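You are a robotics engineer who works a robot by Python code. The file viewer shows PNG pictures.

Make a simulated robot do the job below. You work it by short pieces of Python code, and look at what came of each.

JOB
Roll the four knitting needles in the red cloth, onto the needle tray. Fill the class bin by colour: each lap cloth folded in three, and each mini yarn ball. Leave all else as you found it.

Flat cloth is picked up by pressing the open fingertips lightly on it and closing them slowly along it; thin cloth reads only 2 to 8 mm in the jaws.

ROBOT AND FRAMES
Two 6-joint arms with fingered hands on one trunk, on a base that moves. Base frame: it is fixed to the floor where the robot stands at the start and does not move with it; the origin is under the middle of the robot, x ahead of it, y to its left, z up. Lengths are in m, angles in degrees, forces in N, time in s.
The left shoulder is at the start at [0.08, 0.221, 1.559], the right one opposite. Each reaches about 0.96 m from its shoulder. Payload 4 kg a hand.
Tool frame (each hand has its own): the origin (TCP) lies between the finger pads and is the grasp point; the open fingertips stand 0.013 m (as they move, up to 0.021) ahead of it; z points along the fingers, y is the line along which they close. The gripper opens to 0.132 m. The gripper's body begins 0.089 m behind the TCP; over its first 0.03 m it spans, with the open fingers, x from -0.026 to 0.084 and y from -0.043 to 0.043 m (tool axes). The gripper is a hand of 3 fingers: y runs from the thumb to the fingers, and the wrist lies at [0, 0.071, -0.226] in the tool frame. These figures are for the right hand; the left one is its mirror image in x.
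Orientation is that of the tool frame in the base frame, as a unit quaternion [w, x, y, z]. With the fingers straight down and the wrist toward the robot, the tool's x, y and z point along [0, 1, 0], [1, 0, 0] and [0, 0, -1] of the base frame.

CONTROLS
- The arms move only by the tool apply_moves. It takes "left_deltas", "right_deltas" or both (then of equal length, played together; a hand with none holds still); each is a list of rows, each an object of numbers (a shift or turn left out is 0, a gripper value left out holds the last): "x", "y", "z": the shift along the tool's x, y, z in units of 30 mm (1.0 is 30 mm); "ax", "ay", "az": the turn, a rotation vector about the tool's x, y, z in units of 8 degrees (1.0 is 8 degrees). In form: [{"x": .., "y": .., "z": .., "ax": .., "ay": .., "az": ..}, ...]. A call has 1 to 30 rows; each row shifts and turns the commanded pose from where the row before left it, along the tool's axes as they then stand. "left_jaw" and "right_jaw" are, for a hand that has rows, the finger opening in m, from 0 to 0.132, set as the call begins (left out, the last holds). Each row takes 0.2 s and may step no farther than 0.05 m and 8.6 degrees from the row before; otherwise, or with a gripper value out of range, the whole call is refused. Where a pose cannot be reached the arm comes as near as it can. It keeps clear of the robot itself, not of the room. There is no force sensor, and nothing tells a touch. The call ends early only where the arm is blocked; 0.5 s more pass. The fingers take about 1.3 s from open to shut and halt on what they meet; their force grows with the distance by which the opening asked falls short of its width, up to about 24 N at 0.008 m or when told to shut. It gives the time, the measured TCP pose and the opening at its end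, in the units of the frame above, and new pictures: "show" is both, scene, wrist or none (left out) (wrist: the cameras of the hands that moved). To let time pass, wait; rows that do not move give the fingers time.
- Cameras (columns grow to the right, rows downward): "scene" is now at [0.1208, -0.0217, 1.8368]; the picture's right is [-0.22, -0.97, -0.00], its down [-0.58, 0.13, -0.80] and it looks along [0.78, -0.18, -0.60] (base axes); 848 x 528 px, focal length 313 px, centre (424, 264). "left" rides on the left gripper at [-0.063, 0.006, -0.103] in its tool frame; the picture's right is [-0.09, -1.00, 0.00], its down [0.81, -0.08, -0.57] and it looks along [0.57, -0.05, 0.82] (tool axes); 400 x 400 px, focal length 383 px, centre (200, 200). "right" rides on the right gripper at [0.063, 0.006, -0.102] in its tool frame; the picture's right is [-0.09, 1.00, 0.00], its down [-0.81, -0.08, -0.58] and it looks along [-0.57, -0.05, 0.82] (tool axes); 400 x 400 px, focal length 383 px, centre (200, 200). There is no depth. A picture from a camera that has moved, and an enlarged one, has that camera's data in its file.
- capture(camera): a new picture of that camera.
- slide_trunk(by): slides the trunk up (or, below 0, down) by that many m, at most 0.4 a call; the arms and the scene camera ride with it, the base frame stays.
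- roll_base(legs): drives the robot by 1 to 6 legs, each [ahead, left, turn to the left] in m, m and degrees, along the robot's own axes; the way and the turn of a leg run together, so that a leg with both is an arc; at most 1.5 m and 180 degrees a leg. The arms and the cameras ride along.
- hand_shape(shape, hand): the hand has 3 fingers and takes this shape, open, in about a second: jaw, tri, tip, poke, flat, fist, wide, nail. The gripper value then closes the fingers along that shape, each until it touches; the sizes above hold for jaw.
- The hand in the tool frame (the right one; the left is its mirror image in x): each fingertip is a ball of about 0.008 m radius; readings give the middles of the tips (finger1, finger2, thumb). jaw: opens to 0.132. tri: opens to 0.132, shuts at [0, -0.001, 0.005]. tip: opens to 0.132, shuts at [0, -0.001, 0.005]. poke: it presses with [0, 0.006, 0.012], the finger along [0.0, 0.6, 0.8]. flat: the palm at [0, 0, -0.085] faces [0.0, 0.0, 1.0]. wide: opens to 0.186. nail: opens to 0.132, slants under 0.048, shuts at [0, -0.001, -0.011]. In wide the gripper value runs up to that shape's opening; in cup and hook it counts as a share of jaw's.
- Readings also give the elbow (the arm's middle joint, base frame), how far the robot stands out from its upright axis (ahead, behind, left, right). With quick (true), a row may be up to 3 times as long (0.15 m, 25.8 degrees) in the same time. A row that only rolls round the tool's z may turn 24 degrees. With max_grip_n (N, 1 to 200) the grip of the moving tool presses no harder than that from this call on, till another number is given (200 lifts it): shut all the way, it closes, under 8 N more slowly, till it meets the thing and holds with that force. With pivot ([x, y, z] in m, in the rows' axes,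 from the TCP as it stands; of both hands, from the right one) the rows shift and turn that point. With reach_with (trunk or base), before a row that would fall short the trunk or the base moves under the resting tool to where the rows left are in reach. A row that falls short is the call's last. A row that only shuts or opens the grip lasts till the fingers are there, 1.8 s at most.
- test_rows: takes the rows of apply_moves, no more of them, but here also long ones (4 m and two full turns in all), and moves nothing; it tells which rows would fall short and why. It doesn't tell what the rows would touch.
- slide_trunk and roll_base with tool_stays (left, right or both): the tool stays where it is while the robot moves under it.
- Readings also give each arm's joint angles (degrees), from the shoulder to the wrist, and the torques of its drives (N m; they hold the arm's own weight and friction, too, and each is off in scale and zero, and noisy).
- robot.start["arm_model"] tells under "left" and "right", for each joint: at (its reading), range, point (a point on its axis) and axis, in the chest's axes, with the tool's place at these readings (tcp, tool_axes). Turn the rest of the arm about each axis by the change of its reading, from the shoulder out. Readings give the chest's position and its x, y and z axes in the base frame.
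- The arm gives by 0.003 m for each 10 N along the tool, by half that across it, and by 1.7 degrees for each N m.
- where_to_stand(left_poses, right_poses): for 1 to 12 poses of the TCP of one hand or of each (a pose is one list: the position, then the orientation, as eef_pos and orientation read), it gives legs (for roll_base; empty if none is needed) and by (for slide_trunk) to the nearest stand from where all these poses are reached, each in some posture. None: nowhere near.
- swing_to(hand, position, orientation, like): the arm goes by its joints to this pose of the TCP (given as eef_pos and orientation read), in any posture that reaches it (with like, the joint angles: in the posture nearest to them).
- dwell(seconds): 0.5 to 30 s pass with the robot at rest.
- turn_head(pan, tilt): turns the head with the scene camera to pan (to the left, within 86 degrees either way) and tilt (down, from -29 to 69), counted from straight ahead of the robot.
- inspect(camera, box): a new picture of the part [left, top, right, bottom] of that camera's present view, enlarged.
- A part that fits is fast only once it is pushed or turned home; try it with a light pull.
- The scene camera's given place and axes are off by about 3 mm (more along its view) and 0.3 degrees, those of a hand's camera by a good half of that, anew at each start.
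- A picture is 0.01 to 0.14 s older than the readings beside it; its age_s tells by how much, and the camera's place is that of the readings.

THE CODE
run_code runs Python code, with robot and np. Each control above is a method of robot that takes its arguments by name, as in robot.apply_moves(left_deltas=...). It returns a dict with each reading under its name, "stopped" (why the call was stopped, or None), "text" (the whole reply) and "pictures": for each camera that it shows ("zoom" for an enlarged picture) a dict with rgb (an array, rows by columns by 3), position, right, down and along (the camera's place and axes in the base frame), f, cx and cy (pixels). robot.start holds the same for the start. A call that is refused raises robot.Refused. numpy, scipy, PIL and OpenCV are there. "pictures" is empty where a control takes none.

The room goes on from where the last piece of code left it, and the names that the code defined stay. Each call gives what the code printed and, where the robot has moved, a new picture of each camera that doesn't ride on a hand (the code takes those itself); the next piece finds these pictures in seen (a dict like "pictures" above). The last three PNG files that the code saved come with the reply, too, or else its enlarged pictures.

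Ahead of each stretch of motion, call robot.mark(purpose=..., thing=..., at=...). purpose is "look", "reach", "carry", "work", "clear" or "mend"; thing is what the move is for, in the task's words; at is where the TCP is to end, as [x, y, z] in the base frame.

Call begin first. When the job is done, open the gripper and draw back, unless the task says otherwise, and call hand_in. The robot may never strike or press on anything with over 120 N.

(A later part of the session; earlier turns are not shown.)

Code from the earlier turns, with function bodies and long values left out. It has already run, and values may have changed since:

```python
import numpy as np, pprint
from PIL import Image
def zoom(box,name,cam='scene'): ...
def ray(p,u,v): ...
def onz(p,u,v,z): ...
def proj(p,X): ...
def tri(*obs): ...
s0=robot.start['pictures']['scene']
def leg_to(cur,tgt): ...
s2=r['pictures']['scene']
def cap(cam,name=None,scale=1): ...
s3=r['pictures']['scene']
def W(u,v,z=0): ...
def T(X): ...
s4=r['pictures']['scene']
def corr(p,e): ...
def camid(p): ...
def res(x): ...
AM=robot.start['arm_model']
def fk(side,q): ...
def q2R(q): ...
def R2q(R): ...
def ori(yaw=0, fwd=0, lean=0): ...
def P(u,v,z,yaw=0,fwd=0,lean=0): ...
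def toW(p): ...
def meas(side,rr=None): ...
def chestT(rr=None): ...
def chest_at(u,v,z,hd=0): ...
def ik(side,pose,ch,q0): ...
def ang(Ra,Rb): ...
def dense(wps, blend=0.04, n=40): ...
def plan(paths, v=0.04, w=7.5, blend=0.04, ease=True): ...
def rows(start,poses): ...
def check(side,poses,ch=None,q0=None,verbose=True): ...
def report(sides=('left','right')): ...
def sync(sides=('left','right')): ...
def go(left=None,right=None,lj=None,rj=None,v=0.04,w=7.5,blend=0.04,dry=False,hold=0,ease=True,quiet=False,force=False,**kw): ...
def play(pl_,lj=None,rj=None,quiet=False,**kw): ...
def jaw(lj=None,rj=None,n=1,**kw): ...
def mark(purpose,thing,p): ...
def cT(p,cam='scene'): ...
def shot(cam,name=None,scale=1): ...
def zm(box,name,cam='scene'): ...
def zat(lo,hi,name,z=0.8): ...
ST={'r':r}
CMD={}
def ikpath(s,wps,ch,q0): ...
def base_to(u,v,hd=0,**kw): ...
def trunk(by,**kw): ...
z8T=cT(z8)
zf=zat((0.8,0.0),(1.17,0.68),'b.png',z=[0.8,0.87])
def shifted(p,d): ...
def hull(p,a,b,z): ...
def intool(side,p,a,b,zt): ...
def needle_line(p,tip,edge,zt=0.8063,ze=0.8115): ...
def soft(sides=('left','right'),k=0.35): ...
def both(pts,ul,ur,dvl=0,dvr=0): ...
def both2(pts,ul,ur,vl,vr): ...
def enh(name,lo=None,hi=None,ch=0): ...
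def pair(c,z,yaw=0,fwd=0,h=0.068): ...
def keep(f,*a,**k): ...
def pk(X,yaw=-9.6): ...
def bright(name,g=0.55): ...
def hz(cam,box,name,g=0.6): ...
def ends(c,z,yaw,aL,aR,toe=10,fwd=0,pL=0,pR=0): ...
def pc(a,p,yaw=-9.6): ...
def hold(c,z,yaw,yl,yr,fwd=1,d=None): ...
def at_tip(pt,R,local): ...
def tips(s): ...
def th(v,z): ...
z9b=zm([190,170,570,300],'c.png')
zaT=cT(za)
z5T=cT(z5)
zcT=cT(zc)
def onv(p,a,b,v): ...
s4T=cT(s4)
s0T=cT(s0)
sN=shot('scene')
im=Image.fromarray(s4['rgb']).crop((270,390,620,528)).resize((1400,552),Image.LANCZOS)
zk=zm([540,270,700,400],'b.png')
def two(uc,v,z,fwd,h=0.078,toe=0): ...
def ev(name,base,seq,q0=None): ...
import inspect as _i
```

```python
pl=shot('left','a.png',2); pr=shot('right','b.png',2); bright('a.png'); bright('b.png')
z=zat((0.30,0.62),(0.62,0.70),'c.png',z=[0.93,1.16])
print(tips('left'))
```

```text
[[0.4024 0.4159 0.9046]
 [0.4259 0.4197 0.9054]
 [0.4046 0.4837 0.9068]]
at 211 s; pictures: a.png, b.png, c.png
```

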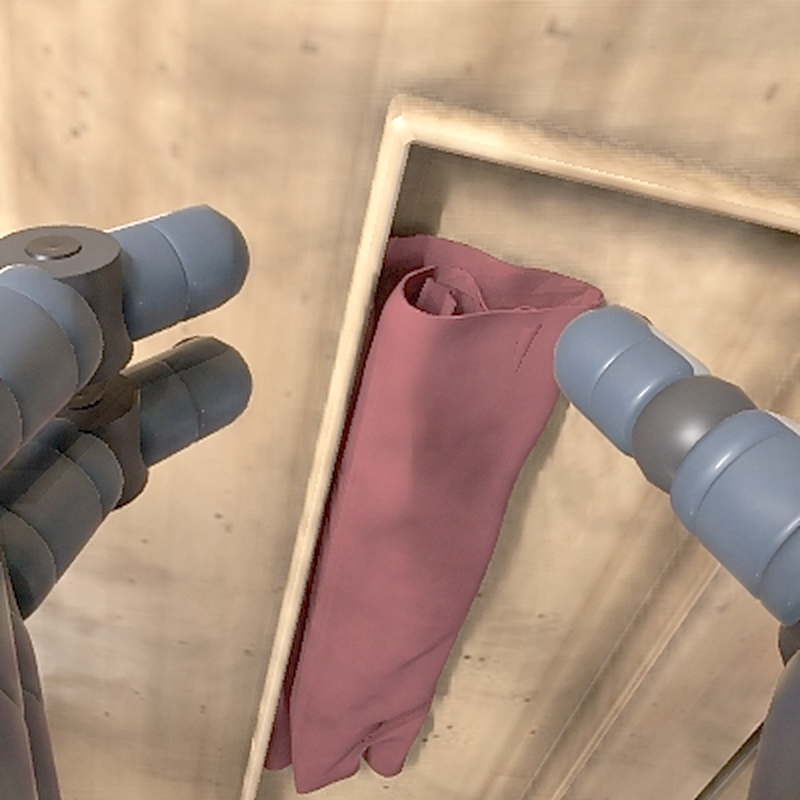

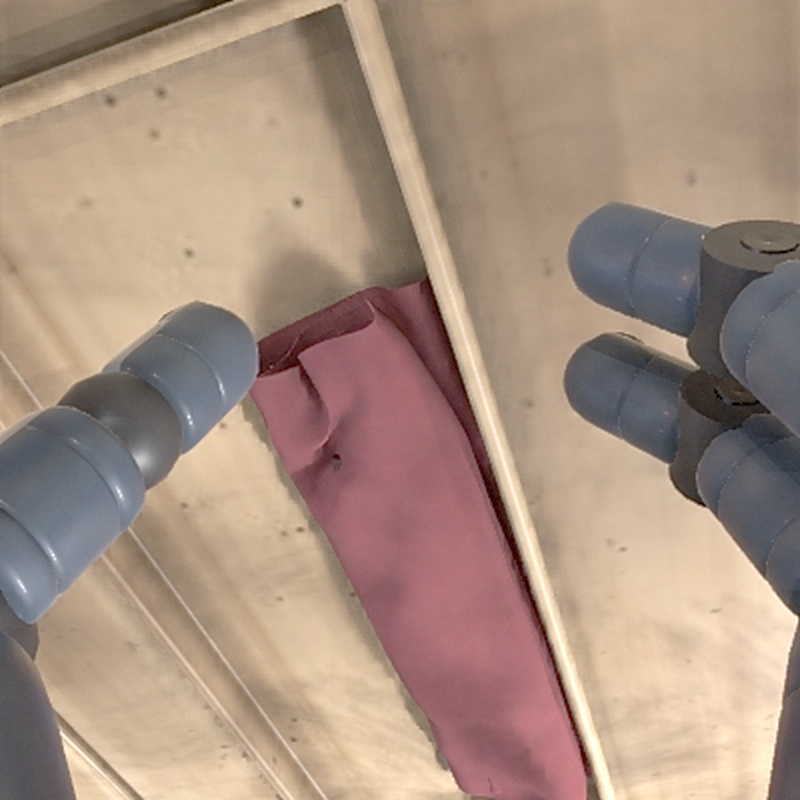

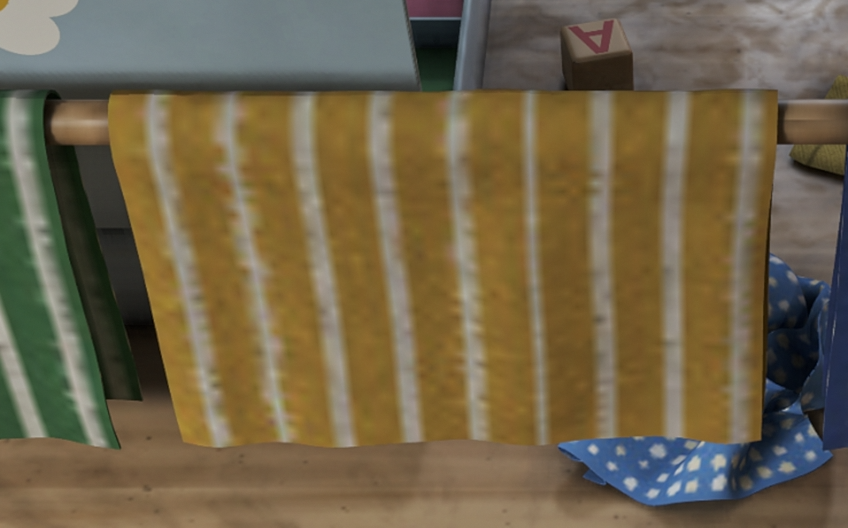

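```python
def onplane_tool(p,side,a,b,x):
    m=meas(side); o,d=ray(p,a/2,b/2) if isinstance(ray(p,a/2,b/2),tuple) else (p['position'],ray(p,a/2,b/2))
    o=m[1].T@(o-m[0]); d=m[1].T@d; t=(x-o[0])/d[0]; return (o+t*d).round(4)
for nm,px,x in [('thumb tip',(607,357),0),('thumb joint',(695,435),0),('thumb mid',(790,515),0),('f1 tip',(197,257),-0.012),('f1 joint cap',(53,247),-0.021),('f2 tip',(207,378),0.012),('f2 mid',(10,555),0.012),('f2 link',(70,470),0.012)]:
    print(nm,onplane_tool(pl,'left',*px,x))
print(ST['r']['left_fingertips'])
```

```text
thumb tip [-0.     -0.0331  0.0026]
thumb joint [ 0.     -0.0413 -0.017 ]
thumb mid [ 0.     -0.0486 -0.0325]
f1 tip [-0.012   0.0317  0.0015]
f1 joint cap [-0.021   0.044  -0.0178]
f2 tip [0.012  0.0322 0.0053]
f2 mid [ 0.012   0.0478 -0.0365]
f2 link [ 0.012   0.0462 -0.0202]
[[-0.0117, 0.0329, 0.0057], [0.0121, 0.0325, 0.005], [0.0001, -0.0339, 0.0037]]
at 211 s; pictures: none, as the robot has not moved
```

```python
FG=lambda g: np.array([0,g/2+0.008,0.005])
def orbit(uc,th,tilt,rad=0.0215,g=0.05,toe=4,h=0.078,rail=(0.664,1.127)):
    # finger ball centres at angle th (deg, + = near side) round the rail
    out=[]
    for sgn,yaw in ((-1,-180+toe),(1,180-toe)):
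        R=ori(yaw,tilt,0); pt=np.array([uc+sgn*h,rail[0]-rad*np.sin(np.radians(th)),rail[1]+rad*np.cos(np.radians(th))])
        out.append((pt-R@FG(g),R))
    return tuple(out)
print(orbit(0.46,-35,-22))
for base in [(0.46,-0.14,1.42),(0.46,-0.14,1.48),(0.46,-0.19,1.42),(0.46,-0.235,1.42),(0.46,-0.235,1.48)]:
  for tilt in (-15,-22,-30,-35):
    res=[]
    for th,rad in ((-35,0.045),(-90-tilt+32,0.0215),(120,0.0215)):
        L,R_=orbit(0.46,th,tilt,rad,toe=2)
        q,e,m=ik('left',L,chest_at(*base),ST['r']['left_joint angles']); res.append((round(e,4),round(m),int(q[3]),int(q[5]),int(q[6])))
    print(base,tilt,res)
print(AM['left']['range'])
```

```text
((array([0.38  , 0.705 , 1.1616]), array([[ 0.9976,  0.0647, -0.0261],
       [ 0.0698, -0.9249,  0.3737],
       [ 0.    , -0.3746, -0.9272]])), (array([0.54  , 0.705 , 1.1616]), array([[ 0.9976, -0.0647,  0.0261],
       [-0.0698, -0.9249,  0.3737],
       [ 0.    , -0.3746, -0.9272]])))
(0.46, -0.14, 1.42) -15 [(0.0, 7, 54, -61, -164), (0.0, 7, 58, -61, -164), (0.0, 7, 69, -64, -164)]
(0.46, -0.14, 1.42) -22 [(0.0001, 8, 64, -58, -164), (0.0, 8, 67, -58, -163), (0.0, 8, 76, -60, -163)]
(0.46, -0.14, 1.42) -30 [(0.0, 9, 72, -53, -162), (0.0, 9, 75, -53, -162), (0.0, 10, 82, -53, -161)]
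(0.46, -0.14, 1.42) -35 [(0.0, 11, 75, -49, -161), (0.0, 11, 80, -49, -161), (0.0001, 12, 85, -49, -160)]
(0.46, -0.14, 1.48) -15 [(0.0, 9, 51, -55, -162), (0.0002, 9, 55, -55, -162), (0.0, 9, 65, -57, -162)]
(0.46, -0.14, 1.48) -22 [(0.0001, 10, 61, -51, -161), (0.0, 11, 64, -51, -161), (0.0, 11, 72, -52, -161)]
(0.46, -0.14, 1.48) -30 [(0.0, 12, 68, -46, -159), (0.0, 13, 72, -46, -159), (0.0001, 14, 77, -46, -158)]
(0.46, -0.14, 1.48) -35 [(0.0, 14, 72, -42, -157), (0.0, 15, 76, -42, -157), (0.0001, 16, 80, -41, -155)]
(0.46, -0.19, 1.42) -15 [(0.0, 13, 17, -42, -159), (0.0001, 11, 31, -48, -161), (0.0, 9, 50, -55, -163)]
(0.46, -0.19, 1.42) -22 [(0.0, 11, 41, -47, -161), (0.0001, 10, 48, -48, -161), (0.0001, 10, 59, -52, -162)]
(0.46, -0.19, 1.42) -30 [(0.0, 12, 54, -44, -160), (0.0002, 12, 59, -45, -160), (0.0, 12, 67, -47, -160)]
(0.46, -0.19, 1.42) -35 [(0.0, 14, 59, -41, -158), (0.0001, 13, 64, -42, -158), (0.0, 14, 71, -43, -158)]
(0.46, -0.235, 1.42) -15 [(0.0465, 3, 5, -35, -160), (0.037, 3, 4, -34, -159), (0.0102, 12, 14, -37, -157)]
(0.46, -0.235, 1.42) -22 [(0.0245, 4, 5, -29, -155), (0.0128, 3, 5, -27, -151), (0.0, 13, 37, -41, -158)]
(0.46, -0.235, 1.42) -30 [(0.0, 21, 24, -30, -151), (0.0, 17, 37, -34, -154), (0.0, 15, 50, -39, -156)]
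(0.46, -0.235, 1.42) -35 [(0.0, 20, 37, -30, -151), (0.0001, 18, 46, -33, -153), (0.0, 17, 56, -35, -154)]
(0.46, -0.235, 1.48) -15 [(0.0518, 0, 2, -30, -159), (0.0442, 0, 1, -28, -157), (0.0166, -1, 1, -26, -151)]
(0.46, -0.235, 1.48) -22 [(0.0318, 1, 2, -23, -152), (0.022, 0, 2, -21, -148), (0.0001, 20, 27, -32, -152)]
(0.46, -0.235, 1.48) -30 [(0.0131, 12, 13, -20, -140), (0.0001, 26, 28, -26, -146), (0.0001, 21, 43, -31, -150)]
(0.46, -0.235, 1.48) -35 [(0.0002, 27, 28, -22, -140), (0.0, 27, 39, -26, -145), (0.0, 25, 49, -28, -146)]
[[-107.0, 107.0], [-66.0, 124.0], [0.0, 0.0], [2.0, 147.0], [-164.0, 164.0], [-115.0, 115.0], [-172.0, 172.0]]
at 211 s; pictures: none, as the robot has not moved
```

```python
UC=0.46; TILT=-28
L1,R1=orbit(UC,-20,TILT,0.05,toe=3)
mark('reach','yellow lap cloth',L1)
base_to(UC,-0.18,0)
soft()
La,Ra=two(UC,0.575,1.165,-24,h=0.085,toe=4)
print(La,Ra)
go(left=[La],right=[Ra],v=0.045,dry=True); 
print(CMD['left'][0],CMD['right'][0],chestT()[0])
```

```text
base None [ 0.4551 -0.1804  0.    ] -0.3999999999999915 [0.653, 0.29, 0.305, 0.3]
(array([0.375, 0.575, 1.165]), array([[ 0.9976,  0.0637, -0.0284],
       [ 0.0698, -0.9113,  0.4057],
       [ 0.    , -0.4067, -0.9135]])) (array([0.545, 0.575, 1.165]), array([[ 0.9976, -0.0637,  0.0284],
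       [-0.0698, -0.9113,  0.4057],
       [ 0.    , -0.4067, -0.9135]]))
  left: n=9 margin 8 at [ -16.   38.    0.   93.  -20.  -69. -164.] err 0.0000 jump 4 end [ -16.   38.    0.   93.  -20.  -69. -164.]
  right: n=9 margin 7 at [ -15.   37.    0.   94.  -18.  -69. -165.] err 0.0000 jump 4 end [ -15.   37.    0.   94.  -18.  -69. -165.]
[0.2958 0.3996 0.9098] [0.6263 0.3993 0.9107] [ 0.4548 -0.1785  1.4208]
at 213 s; pictures: scene
```

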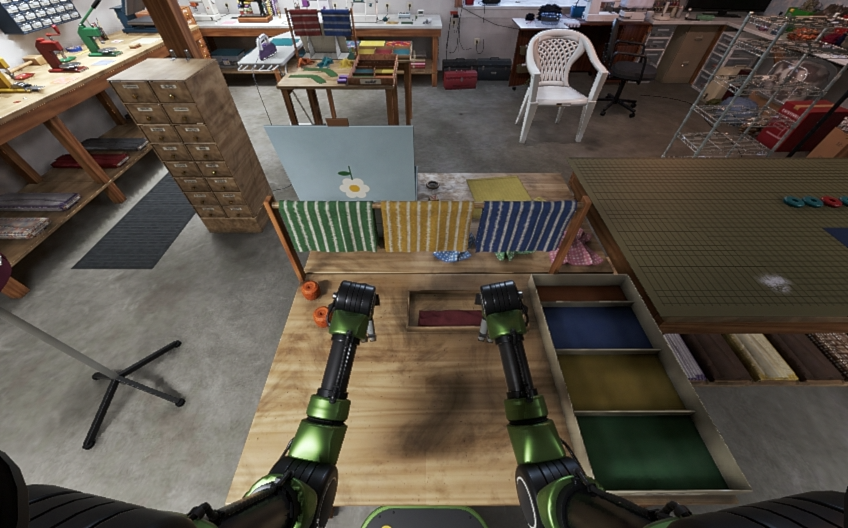

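```python
zy0=zat((0.28,0.63),(0.64,0.70),'a.png',z=[0.90,1.16])
zg0=zat((-0.01,0.63),(0.34,0.70),'b.png',z=[0.90,1.16])
zb0=zat((0.58,0.63),(0.94,0.70),'c.png',z=[0.90,1.16])
print(zy0['position'])
```

```text
[ 0.4507 -0.0661  1.6788]
at 213 s; pictures: a.png, b.png, c.png
```

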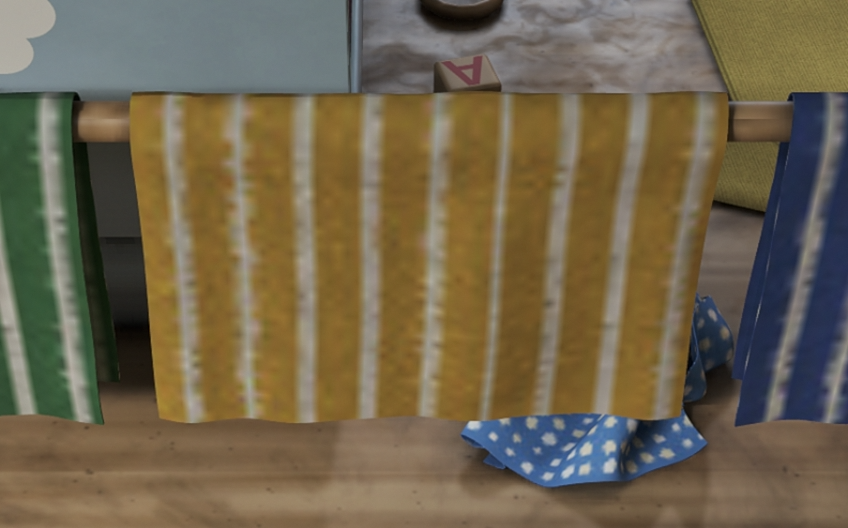

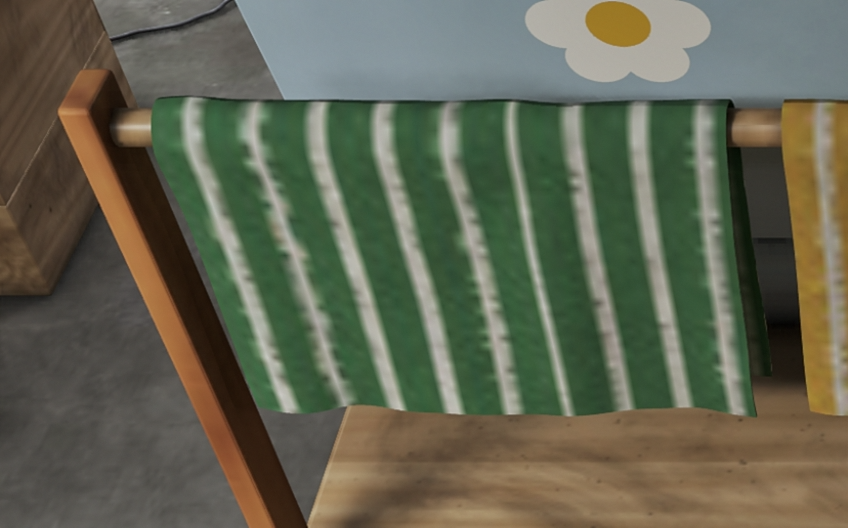

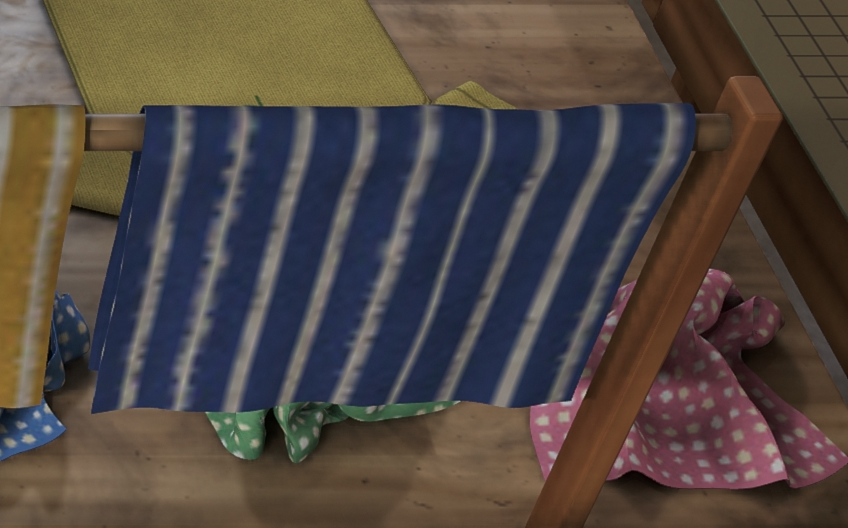

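```python
La,Ra=two(UC,0.60,1.178,-26,h=0.080,toe=4)
Lm,Rm=two(UC,0.50,1.10,-16,h=0.11,toe=6)
go(left=[Lm,La],right=[Rm,Ra],v=0.045,blend=0.06)
a1=shot('left','a.png',2); b1=shot('right','b.png',2); bright('a.png',0.7); bright('b.png',0.7)
for p,us in ((a1,(0.33,0.38,0.45)),(b1,(0.47,0.54,0.59))):
    print(p['position'],[ (2*np.array(proj(p,[u,0.664,1.127]))).round() for u in us])
```

```text
left: n=9 margin 9 at [ -16.   34.    0.   96.  -19.  -72. -163.] err 0.0000 jump 5 end [ -16.   41.    0.   88.  -20.  -66. -163.]
  right: n=9 margin 8 at [ -14.   29.    0.  101.  -17.  -75. -164.] err 0.0000 jump 5 end [ -15.   41.    0.   89.  -19.  -66. -164.]
left: t=215.5 at [0.383  0.5992 1.1791] off [ 3.0136 -0.7923  1.1   ] mm 0.2 deg gap 0.0503 tips [[-0.0117, 0.0329, 0.0057], [0.0121, 0.0325, 0.005], [0.0001, -0.0339, 0.0037]]
right: t=215.5 at [0.541  0.6025 1.1774] off [ 1.0421  2.5367 -0.6   ] mm 0.4 deg gap 0.0506 tips [[0.0122, 0.0324, 0.006], [-0.0112, 0.0333, 0.0048], [-0.0003, -0.034, 0.0038]]
[0.3241 0.5463 1.2695] [array([600., -29.]), array([538., 206.]), array([477., 438.])]
[0.6006 0.5482 1.2664] [array([324., 459.]), array([262., 231.]), array([200.,  -0.])]
at 216 s; pictures: scene, a.png, b.png
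```

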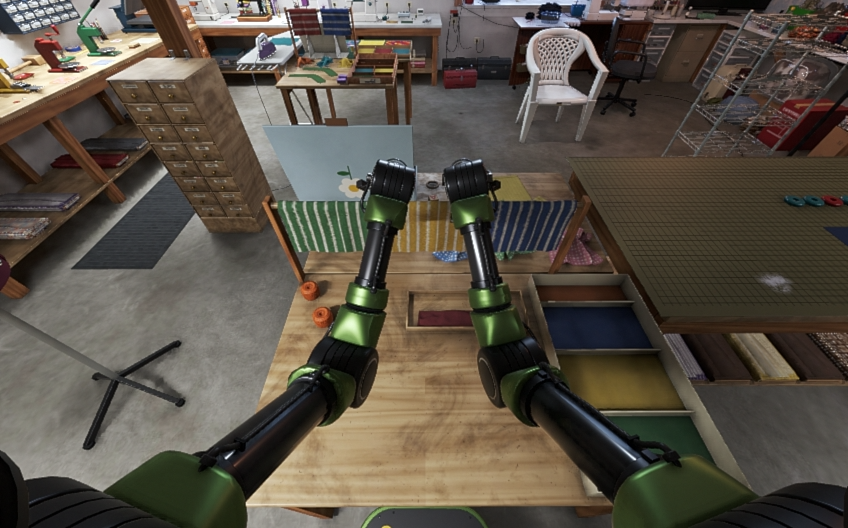

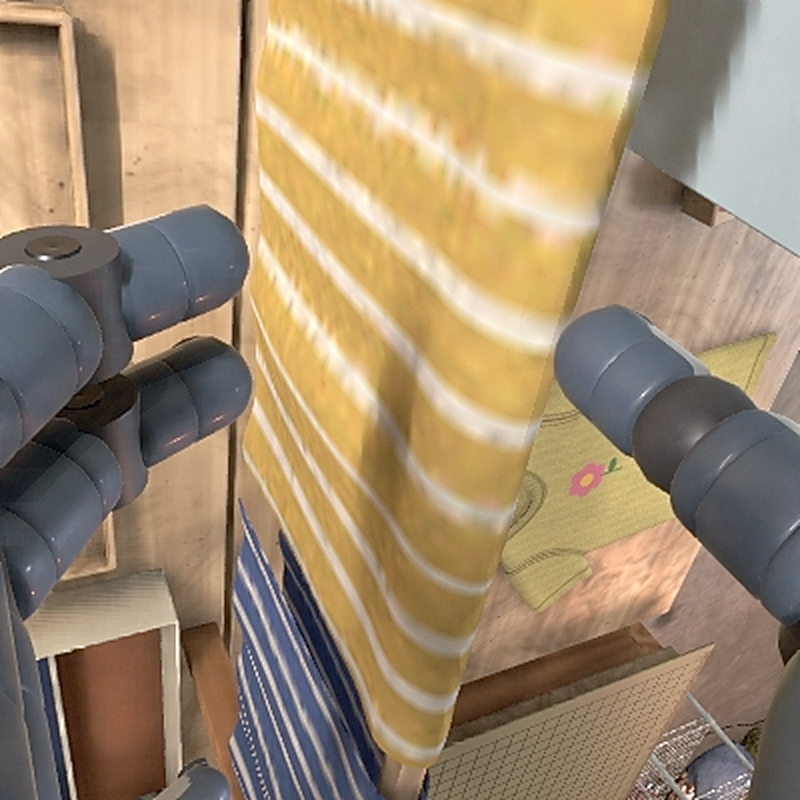

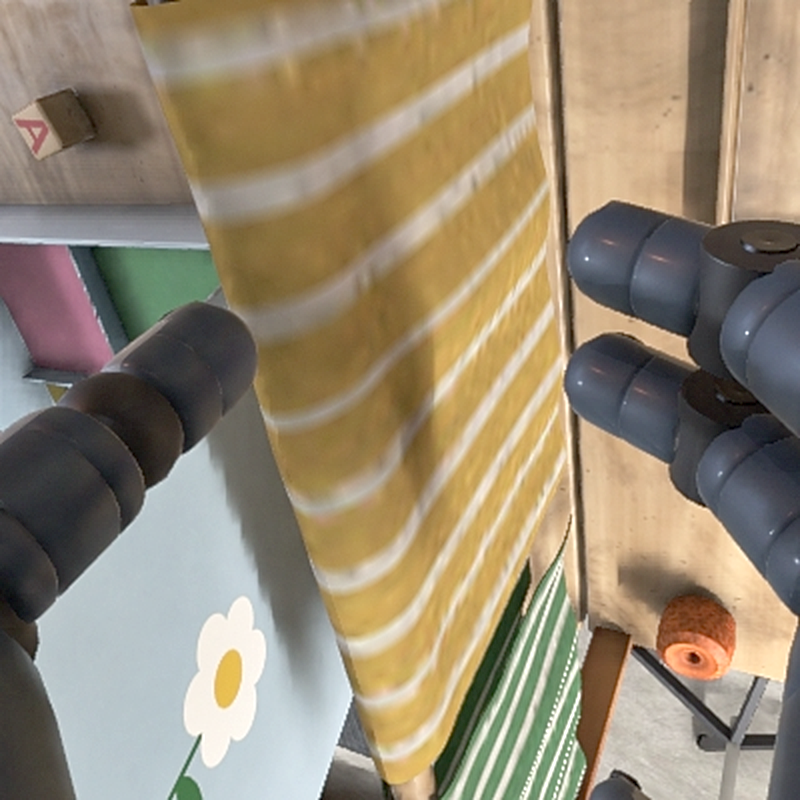

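```python
def tang(p,px,sc=2,c=(0.664,1.127)):
    out=[]
    for a,b in px:
        r_=ray(p,a/sc,b/sc); o,d=(r_ if isinstance(r_,tuple) else (p['position'],r_))
        d2=d[1:]/np.linalg.norm(d[1:]); n=np.array([-d2[1],d2[0]]); 
        t=((np.array(c)-o[1:])@d2)/np.linalg.norm(d[1:])
        out.append((n,n@o[1:],o[0]+t*d[0]))
        print(f' u={o[0]+t*d[0]:.3f} normal {n.round(3)} dist from centre {(n@(o[1:]-c))*1000:.1f} mm')
    return out
TL1=tang(a1,[(668,0),(628,150),(590,262),(540,400),(490,590),(450,730)])
TR1=tang(b1,[(135,5),(190,185),(212,250),(275,450),(322,590),(365,720)])
print('scene'); TS=tang(zy0,[(200,94),(400,94),(640,94),(100,102),(100,143),(760,102),(760,142)],1)
print('hem', [onv(zy0,a,b,0.648).round(3) for a,b in [(160,418),(300,423),(430,417),(560,415),(682,417)]])
print('top corners',[onv(zy0,a,b,0.664).round(3) for a,b in [(130,120),(728,120)]])
```

```text
u=0.333 normal [0.717 0.697] dist from centre 14.9 mm
 u=0.363 normal [0.712 0.702] dist from centre 16.3 mm
 u=0.390 normal [0.714 0.7  ] dist from centre 15.7 mm
 u=0.432 normal [0.721 0.693] dist from centre 13.9 mm
 u=0.506 normal [0.711 0.703] dist from centre 16.4 mm
 u=0.581 normal [0.706 0.708] dist from centre 17.9 mm
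 u=0.591 normal [0.722 0.692] dist from centre 12.9 mm
 u=0.554 normal [0.721 0.693] dist from centre 13.1 mm
 u=0.539 normal [0.722 0.692] dist from centre 12.8 mm
 u=0.478 normal [0.723 0.691] dist from centre 12.6 mm
 u=0.421 normal [0.727 0.687] dist from centre 11.5 mm
 u=0.350 normal [0.731 0.682] dist from centre 10.5 mm
scene
 u=0.359 normal [0.592 0.806] dist from centre 13.1 mm
 u=0.448 normal [0.591 0.806] dist from centre 13.4 mm
 u=0.555 normal [0.591 0.807] dist from centre 13.7 mm
 u=0.314 normal [0.595 0.804] dist from centre 9.4 mm
 u=0.314 normal [0.61  0.792] dist from centre -8.6 mm
 u=0.609 normal [0.594 0.805] dist from centre 10.4 mm
 u=0.610 normal [0.609 0.793] dist from centre -7.2 mm
hem [array([0.327, 0.648, 0.956]), array([0.398, 0.648, 0.953]), array([0.464, 0.648, 0.957]), array([0.529, 0.648, 0.959]), array([0.591, 0.648, 0.958])]
top corners [array([0.328, 0.664, 1.129]), array([0.595, 0.664, 1.13 ])]
at 216 s; pictures: none, as the robot has not moved
```

```python
TILT=-28
soft()
L1,R1=orbit(UC,-22,TILT,0.040,toe=3)
Lm,Rm=orbit(UC,0,TILT,0.048,toe=3)
go(left=[Lm,L1],right=[Rm,R1],v=[0.035,0.02],blend=0.02)
a2=shot('left','a.png',2); b2=shot('right','b.png',2); bright('a.png',0.7); bright('b.png',0.7)
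print(tips('left'),tips('right'),a2['position'],b2['position'])
```

```text
left: n=5 margin 9 at [ -16.   43.    0.   85.  -20.  -65. -163.] err 0.0000 jump 8 end [ -13.   56.    0.   59.  -20.  -50. -160.]
  right: n=5 margin 8 at [ -15.   43.    0.   85.  -19.  -64. -164.] err 0.0000 jump 8 end [ -13.   55.    0.   60.  -19.  -50. -161.]
left: t=217.8 at [0.3792 0.7068 1.1843] off [-1.3938  1.0188  0.3053] mm 0.3 deg gap 0.0503 tips [[-0.0117, 0.0329, 0.0057], [0.0121, 0.0325, 0.005], [0.0001, -0.0339, 0.0037]]
right: t=217.8 at [0.5405 0.7039 1.1828] off [ 1.1407 -1.8444 -1.1947] mm 0.3 deg gap 0.0506 tips [[0.0122, 0.0324, 0.006], [-0.0112, 0.0333, 0.0048], [-0.0003, -0.034, 0.0038]]
[[0.3689 0.6797 1.1639]
 [0.3927 0.6811 1.1646]
 [0.3776 0.7384 1.1969]] [[0.5515 0.6775 1.1624]
 [0.528  0.6772 1.163 ]
 [0.5418 0.7357 1.1953]] [0.3201 0.6491 1.2703] [0.601  0.6478 1.2706]
at 218 s; pictures: scene, a.png, b.png
```

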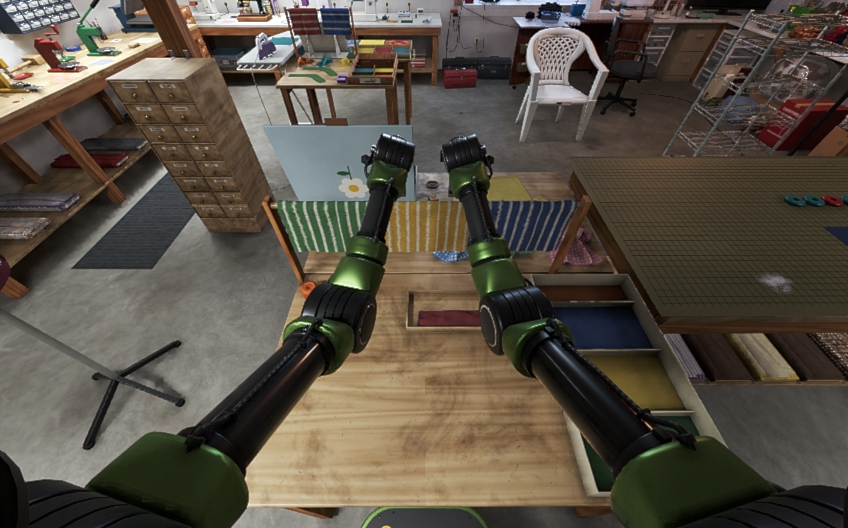

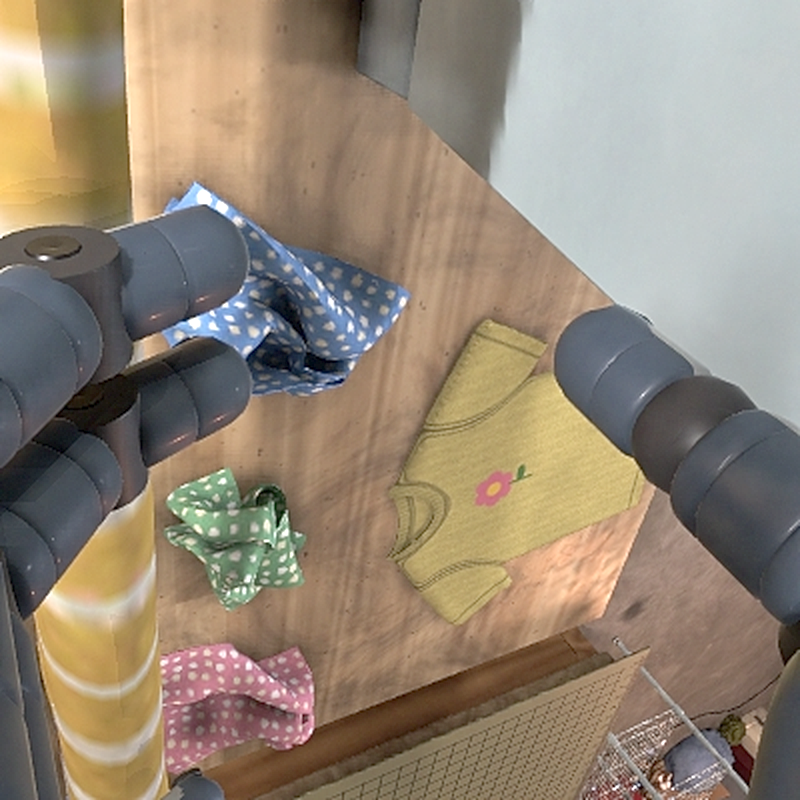

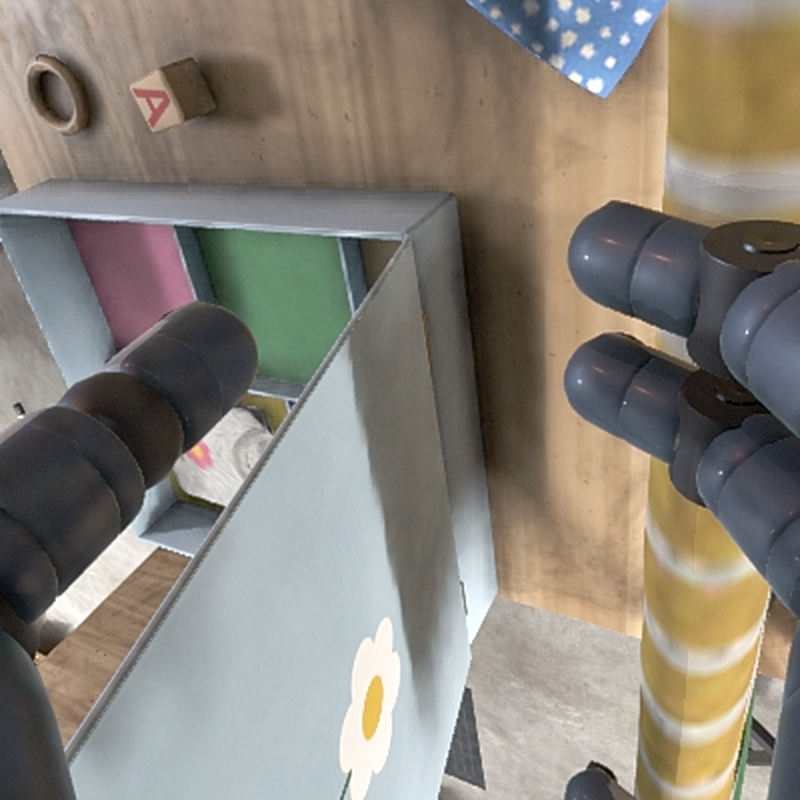

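```python
TL2=tang(a2,[(124,0),(130,150),(152,490),(160,650),(165,780),(36,630),(55,720),(68,790)])
TR2=tang(b2,[(669,0),(664,150),(650,470),(641,650),(636,790),(770,600),(752,700),(733,790)])
def fitc(lines,r=0.0128):
    A=[];b=[]
    for n,d,u in lines:
        s=np.sign(d-n@np.array([0.664,1.127])); A.append(n); b.append(d-s*r)
    A=np.array(A);b=np.array(b); c=np.linalg.lstsq(A,b,rcond=None)[0]; return c,((A@c-b)*1000).round(1)
print(fitc(TL1[:4]+TL2)); print(fitc(TR1[:4]+TR2))
```

```text
u=0.340 normal [0.981 0.194] dist from centre 13.1 mm
 u=0.364 normal [0.981 0.192] dist from centre 12.9 mm
 u=0.443 normal [0.98  0.201] dist from centre 14.1 mm
 u=0.501 normal [0.979 0.202] dist from centre 14.4 mm
 u=0.565 normal [0.98  0.201] dist from centre 14.2 mm
 u=0.483 normal [1.    0.001] dist from centre -14.8 mm
 u=0.521 normal [1.    0.006] dist from centre -14.1 mm
 u=0.556 normal [1.    0.008] dist from centre -13.8 mm
 u=0.580 normal [0.98  0.199] dist from centre 12.7 mm
 u=0.556 normal [0.981 0.195] dist from centre 12.1 mm
 u=0.482 normal [0.982 0.189] dist from centre 11.3 mm
 u=0.417 normal [0.983 0.186] dist from centre 10.8 mm
 u=0.345 normal [0.984 0.179] dist from centre 9.7 mm
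 u=0.448 normal [ 1.    -0.014] dist from centre -18.2 mm
 u=0.408 normal [ 1.    -0.016] dist from centre -18.5 mm
 u=0.363 normal [ 1.    -0.014] dist from centre -18.2 mm
(array([0.6634, 1.1314]), array([ 0.5, -0.8, -0.2,  1.5, -0.1,  0.1, -1. , -1.3, -1.1,  1.4,  0.7,
        0.4]))
(array([0.6602, 1.1317]), array([ 0.4,  0.2,  0.6,  0.7, -2.6, -2.1, -1.3, -0.9,  0.2,  1.6,  1.9,
        1.6]))
at 218 s; pictures: none, as the robot has not moved
```

```python
RAIL=np.array([0.663,1.129])
def orb(uc,th,rad,slide=0,tilt=None,toe=3,g=0.05,h=0.078):
    t=np.radians(th); c=RAIL+slide*np.array([-np.cos(t),-np.sin(t)])   # slide + = onward along the stroke
    return orbit(uc,th,TILT if tilt is None else tilt,rad,g,toe,h,rail=c)
def playLR(lst,**kw):
    pl_={'left':[a for a,b in lst],'right':[b for a,b in lst]}
    for s in pl_:
        q,m,e=check(s,pl_[s],verbose=False)
        if m<0.5 or e>0.002: raise RuntimeError(f'unreachable {s} {m} {e}')
    return play(pl_,**kw)
t0={s:np.array(ST['r'][s+'_fingertips']) for s in ('left','right')}
mark('work','yellow lap cloth',orb(UC,148,0.018,0.003)[0])
playLR([orb(UC,-26,0.033,-0.003),orb(UC,-29,0.025,-0.006),orb(UC,-30,0.020,-0.007),orb(UC,-30,0.018,-0.007)])
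for s in t0: print(s,((np.array(ST['r'][s+'_fingertips'])-t0[s])*1000).round(1).tolist(), ST['r'][s+'_joint torques'])
a3=shot('left','a.png',2); b3=shot('right','b.png',2); bright('a.png',0.7); bright('b.png',0.7)
```

```text
left: t=219.2 at [0.3806 0.7056 1.1628] off [-0.0392  0.7513  1.8042] mm 0.3 deg gap 0.0498 tips [[-0.0121, 0.0319, 0.0047], [0.0118, 0.0318, 0.0059], [0.0001, -0.0339, 0.0037]]
right: t=219.2 at [0.539  0.7032 1.1622] off [-0.3661 -1.6292  1.2042] mm 0.3 deg gap 0.0494 tips [[0.0125, 0.0311, 0.005], [-0.0122, 0.0319, 0.0046], [-0.0003, -0.034, 0.0038]]
left [[-0.4, -1.0, -1.0], [-0.3, -0.7, 0.9], [0.0, 0.0, 0.0]] [3.15, 21.38, -0.09, 4.15, -0.14, 0.51, 0.12]
right [[0.3, -1.3, -1.0], [-1.0, -1.4, -0.2], [0.0, 0.0, 0.0]] [-0.79, 29.81, -0.56, 7.81, -0.12, 0.12, -0.05]
at 220 s; pictures: scene, a.png, b.png
```

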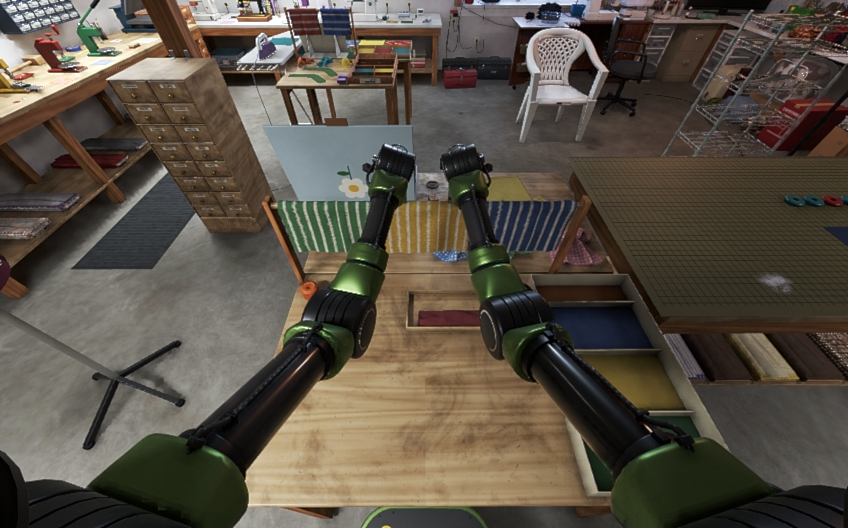

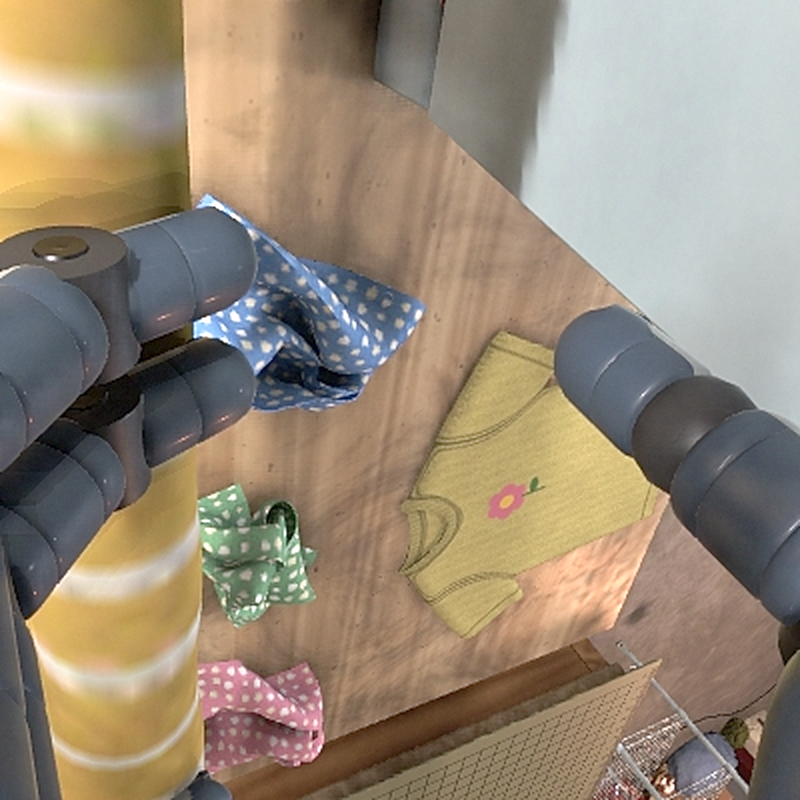

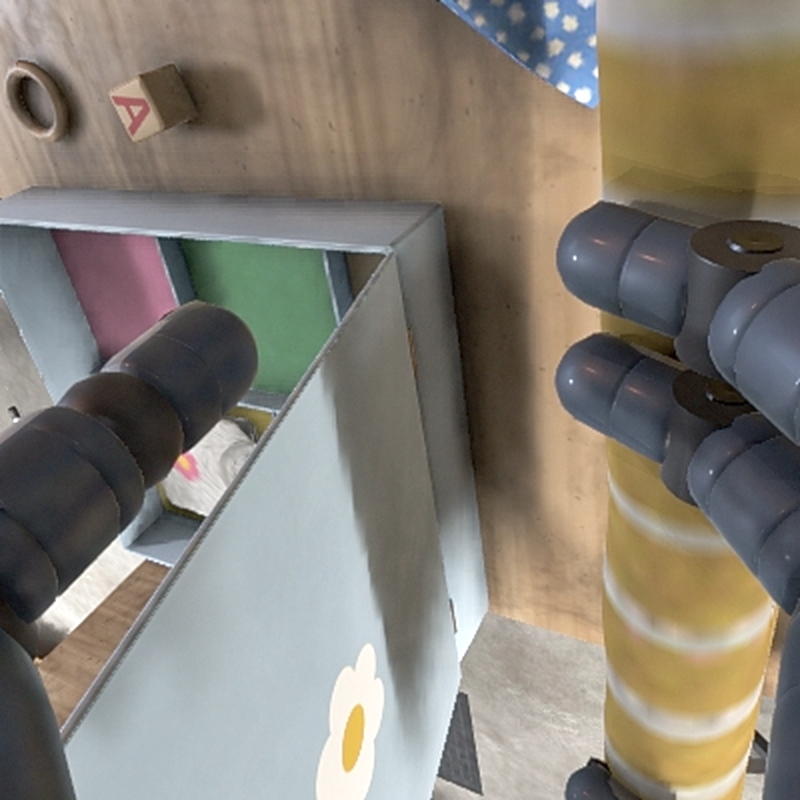

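```python
seq=[orb(UC,-30,0.0185,-0.004),orb(UC,-30,0.019,0)]+[orb(UC,th,0.019) for th in np.linspace(-30,118,10)[1:]]
playLR(seq)
for s in t0: print(s,((np.array(ST['r'][s+'_fingertips'])-t0[s])*1000).round(1).tolist())
a3=shot('left','a.png',2); b3=shot('right','b.png',2); bright('a.png',0.7); bright('b.png',0.7)
zy1=zat((0.28,0.63),(0.64,0.70),'c.png',z=[0.86,1.16])
```

```text
left: t=223.3 at [0.3788 0.6734 1.139 ] off [-1.8066  0.4408 -0.9873] mm 0.3 deg gap 0.0505 tips [[-0.0115, 0.0328, 0.0049], [0.0118, 0.0333, 0.0054], [0.0001, -0.0339, 0.0037]]
right: t=223.3 at [0.5392 0.6709 1.1401] off [-0.2369 -2.0919  0.1127] mm 0.3 deg gap 0.0507 tips [[0.0124, 0.0334, 0.0051], [-0.012, 0.0328, 0.0054], [-0.0003, -0.034, 0.0038]]
left [[0.2, -0.1, -0.8], [-0.3, 0.8, 0.4], [0.0, 0.0, 0.0]]
right [[0.2, 1.0, -0.9], [-0.8, -0.5, 0.6], [0.0, 0.0, 0.0]]
at 225 s; pictures: scene, a.png, b.png, c.png
```

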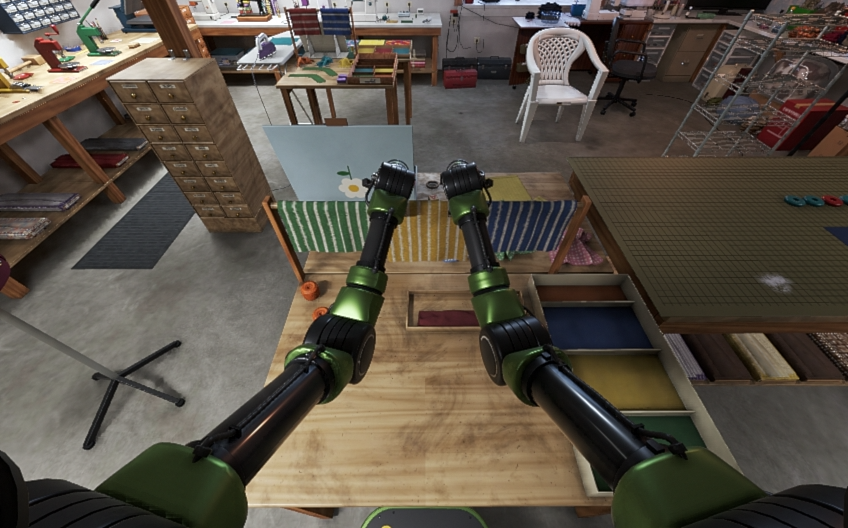

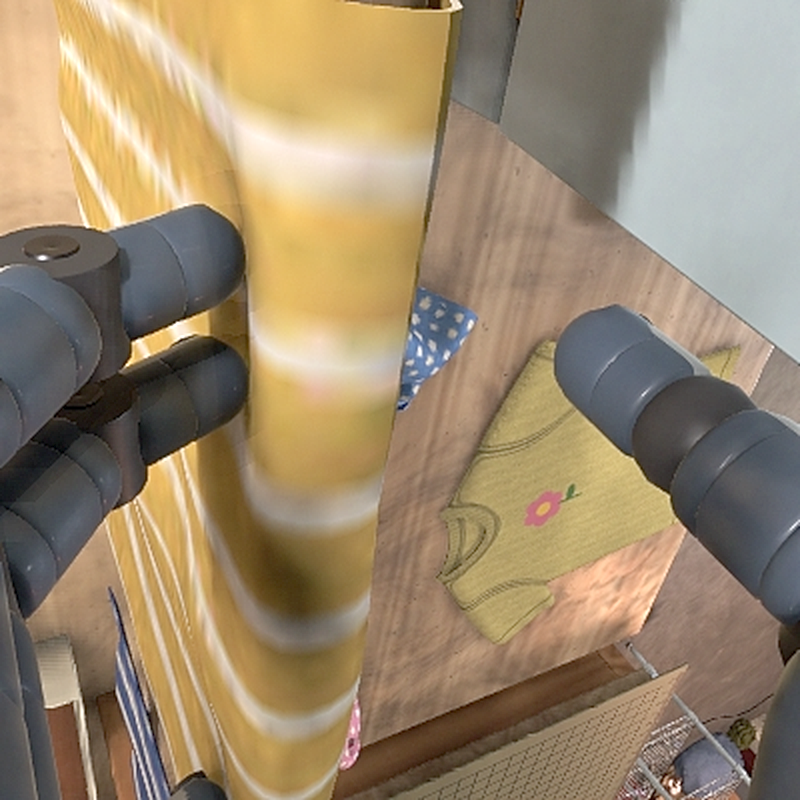

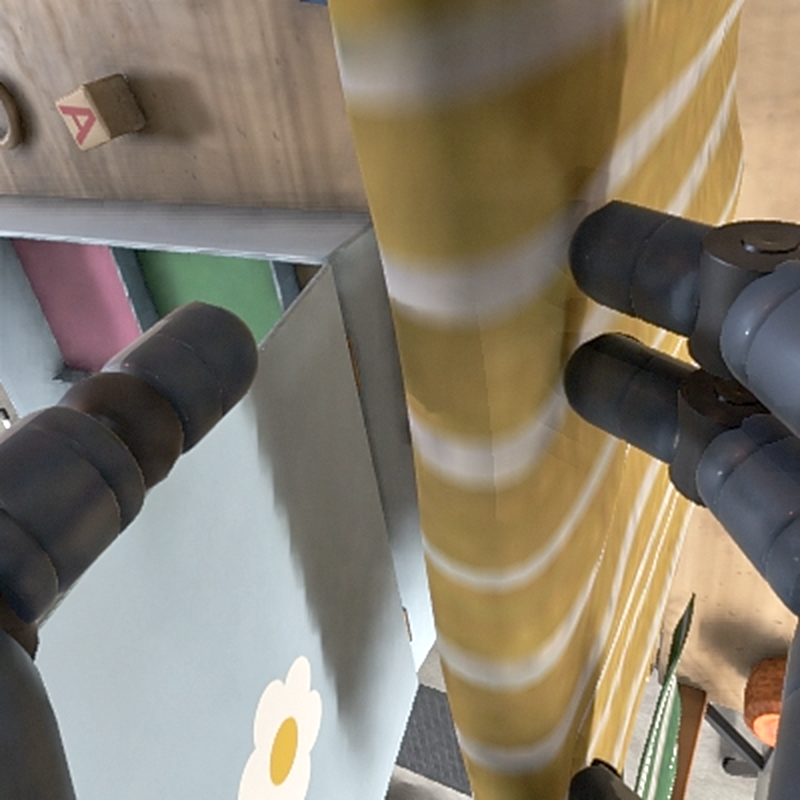

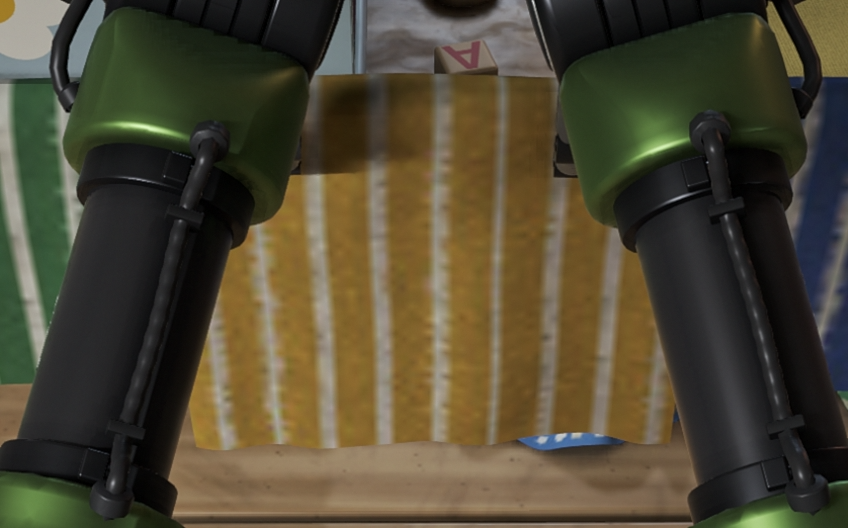

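```python
for vv in (0.648,0.655): print(vv,[onv(zy1,a,b,vv).round(3) for a,b in [(197,447),(330,448),(430,441),(550,446),(670,443)]])
# hem corners by two views where possible
print('left cam hem', [onv(a3,a/2,b/2,0.652).round(3) for a,b in [(57,0),(60,110),(78,220),(110,510),(150,700)]])
print('right cam hem', [onv(b3,a/2,b/2,0.652).round(3) for a,b in [(742,0),(743,160),(730,215),(690,520),(650,690)]])
print('back hems', onv(zy0,118,381,0.68),onv(zy0,734,378,0.68),'front',onv(zy0,103,424,0.648),onv(zy0,736,426,0.648))
```

```text
0.648 [array([0.336, 0.648, 0.908]), array([0.409, 0.648, 0.907]), array([0.465, 0.648, 0.913]), array([0.531, 0.648, 0.909]), array([0.597, 0.648, 0.912])]
0.655 [array([0.335, 0.655, 0.9  ]), array([0.409, 0.655, 0.9  ]), array([0.465, 0.655, 0.906]), array([0.532, 0.655, 0.902]), array([0.598, 0.655, 0.904])]
left cam hem [array([0.362, 0.652, 0.947]), array([0.4  , 0.652, 0.929]), array([0.432, 0.652, 0.95 ]), array([0.553, 0.652, 0.969]), array([0.598, 0.652, 1.034])]
right cam hem [array([0.556, 0.652, 0.935]), array([0.487, 0.652, 0.883]), array([0.472, 0.652, 0.907]), array([0.329, 0.652, 0.936]), array([0.294, 0.652, 1.011])]
back hems [0.3025 0.68   0.9505] [0.621  0.68   0.9543] front [0.2981 0.648  0.9513] [0.6189 0.648  0.9515]
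at 225 s; pictures: none, as the robot has not moved
```

```python
def strad(uc,up=0,tilt=None,toe=3,h=0.078):
    out=[]
    for sgn,yaw in ((-1,-180+toe),(1,180-toe)):
        R=ori(yaw,TILT if tilt is None else tilt,0); pt=np.array([uc+sgn*h,RAIL[0],RAIL[1]])
        out.append((pt-R@np.array([0,0,0.005+up]),R))
    return tuple(out)
playLR([orb(UC,134,0.0183),orb(UC,148,0.018),orb(UC,148,0.018,0.005),orb(UC,148,0.018,0.009),orb(UC,148,0.024,0.008),orb(UC,138,0.029,0.002)],quiet=True)
zy2=zat((0.28,0.63),(0.64,0.70),'c.png',z=[0.86,1.16])
mark('reach','yellow lap cloth',strad(UC,0.02)[0])
playLR([orb(UC,126,0.032)]+[strad(UC)]*7,lj=0,rj=0,max_grip_n=6)
a3=shot('left','a.png',2); b3=shot('right','b.png',2); bright('a.png',0.7); bright('b.png',0.7)
```

```text
left: t=229.3 at [0.383  0.6617 1.135 ] off [0.8503 1.0058 1.5853] mm 0.3 deg gap 0.0141 tips [[-0.0117, 0.0162, 0.0062], [0.0124, 0.0182, 0.0061], [0.0004, -0.0177, 0.0051]]
right: t=229.3 at [0.5374 0.6576 1.1339] off [-0.4842 -3.0528  0.4853] mm 0.5 deg gap 0.0156 tips [[0.0121, 0.012, 0.0056], [-0.0115, 0.0137, 0.0059], [-0.0004, -0.0214, 0.0044]]
at 230 s; pictures: scene, c.png, a.png, b.png
```

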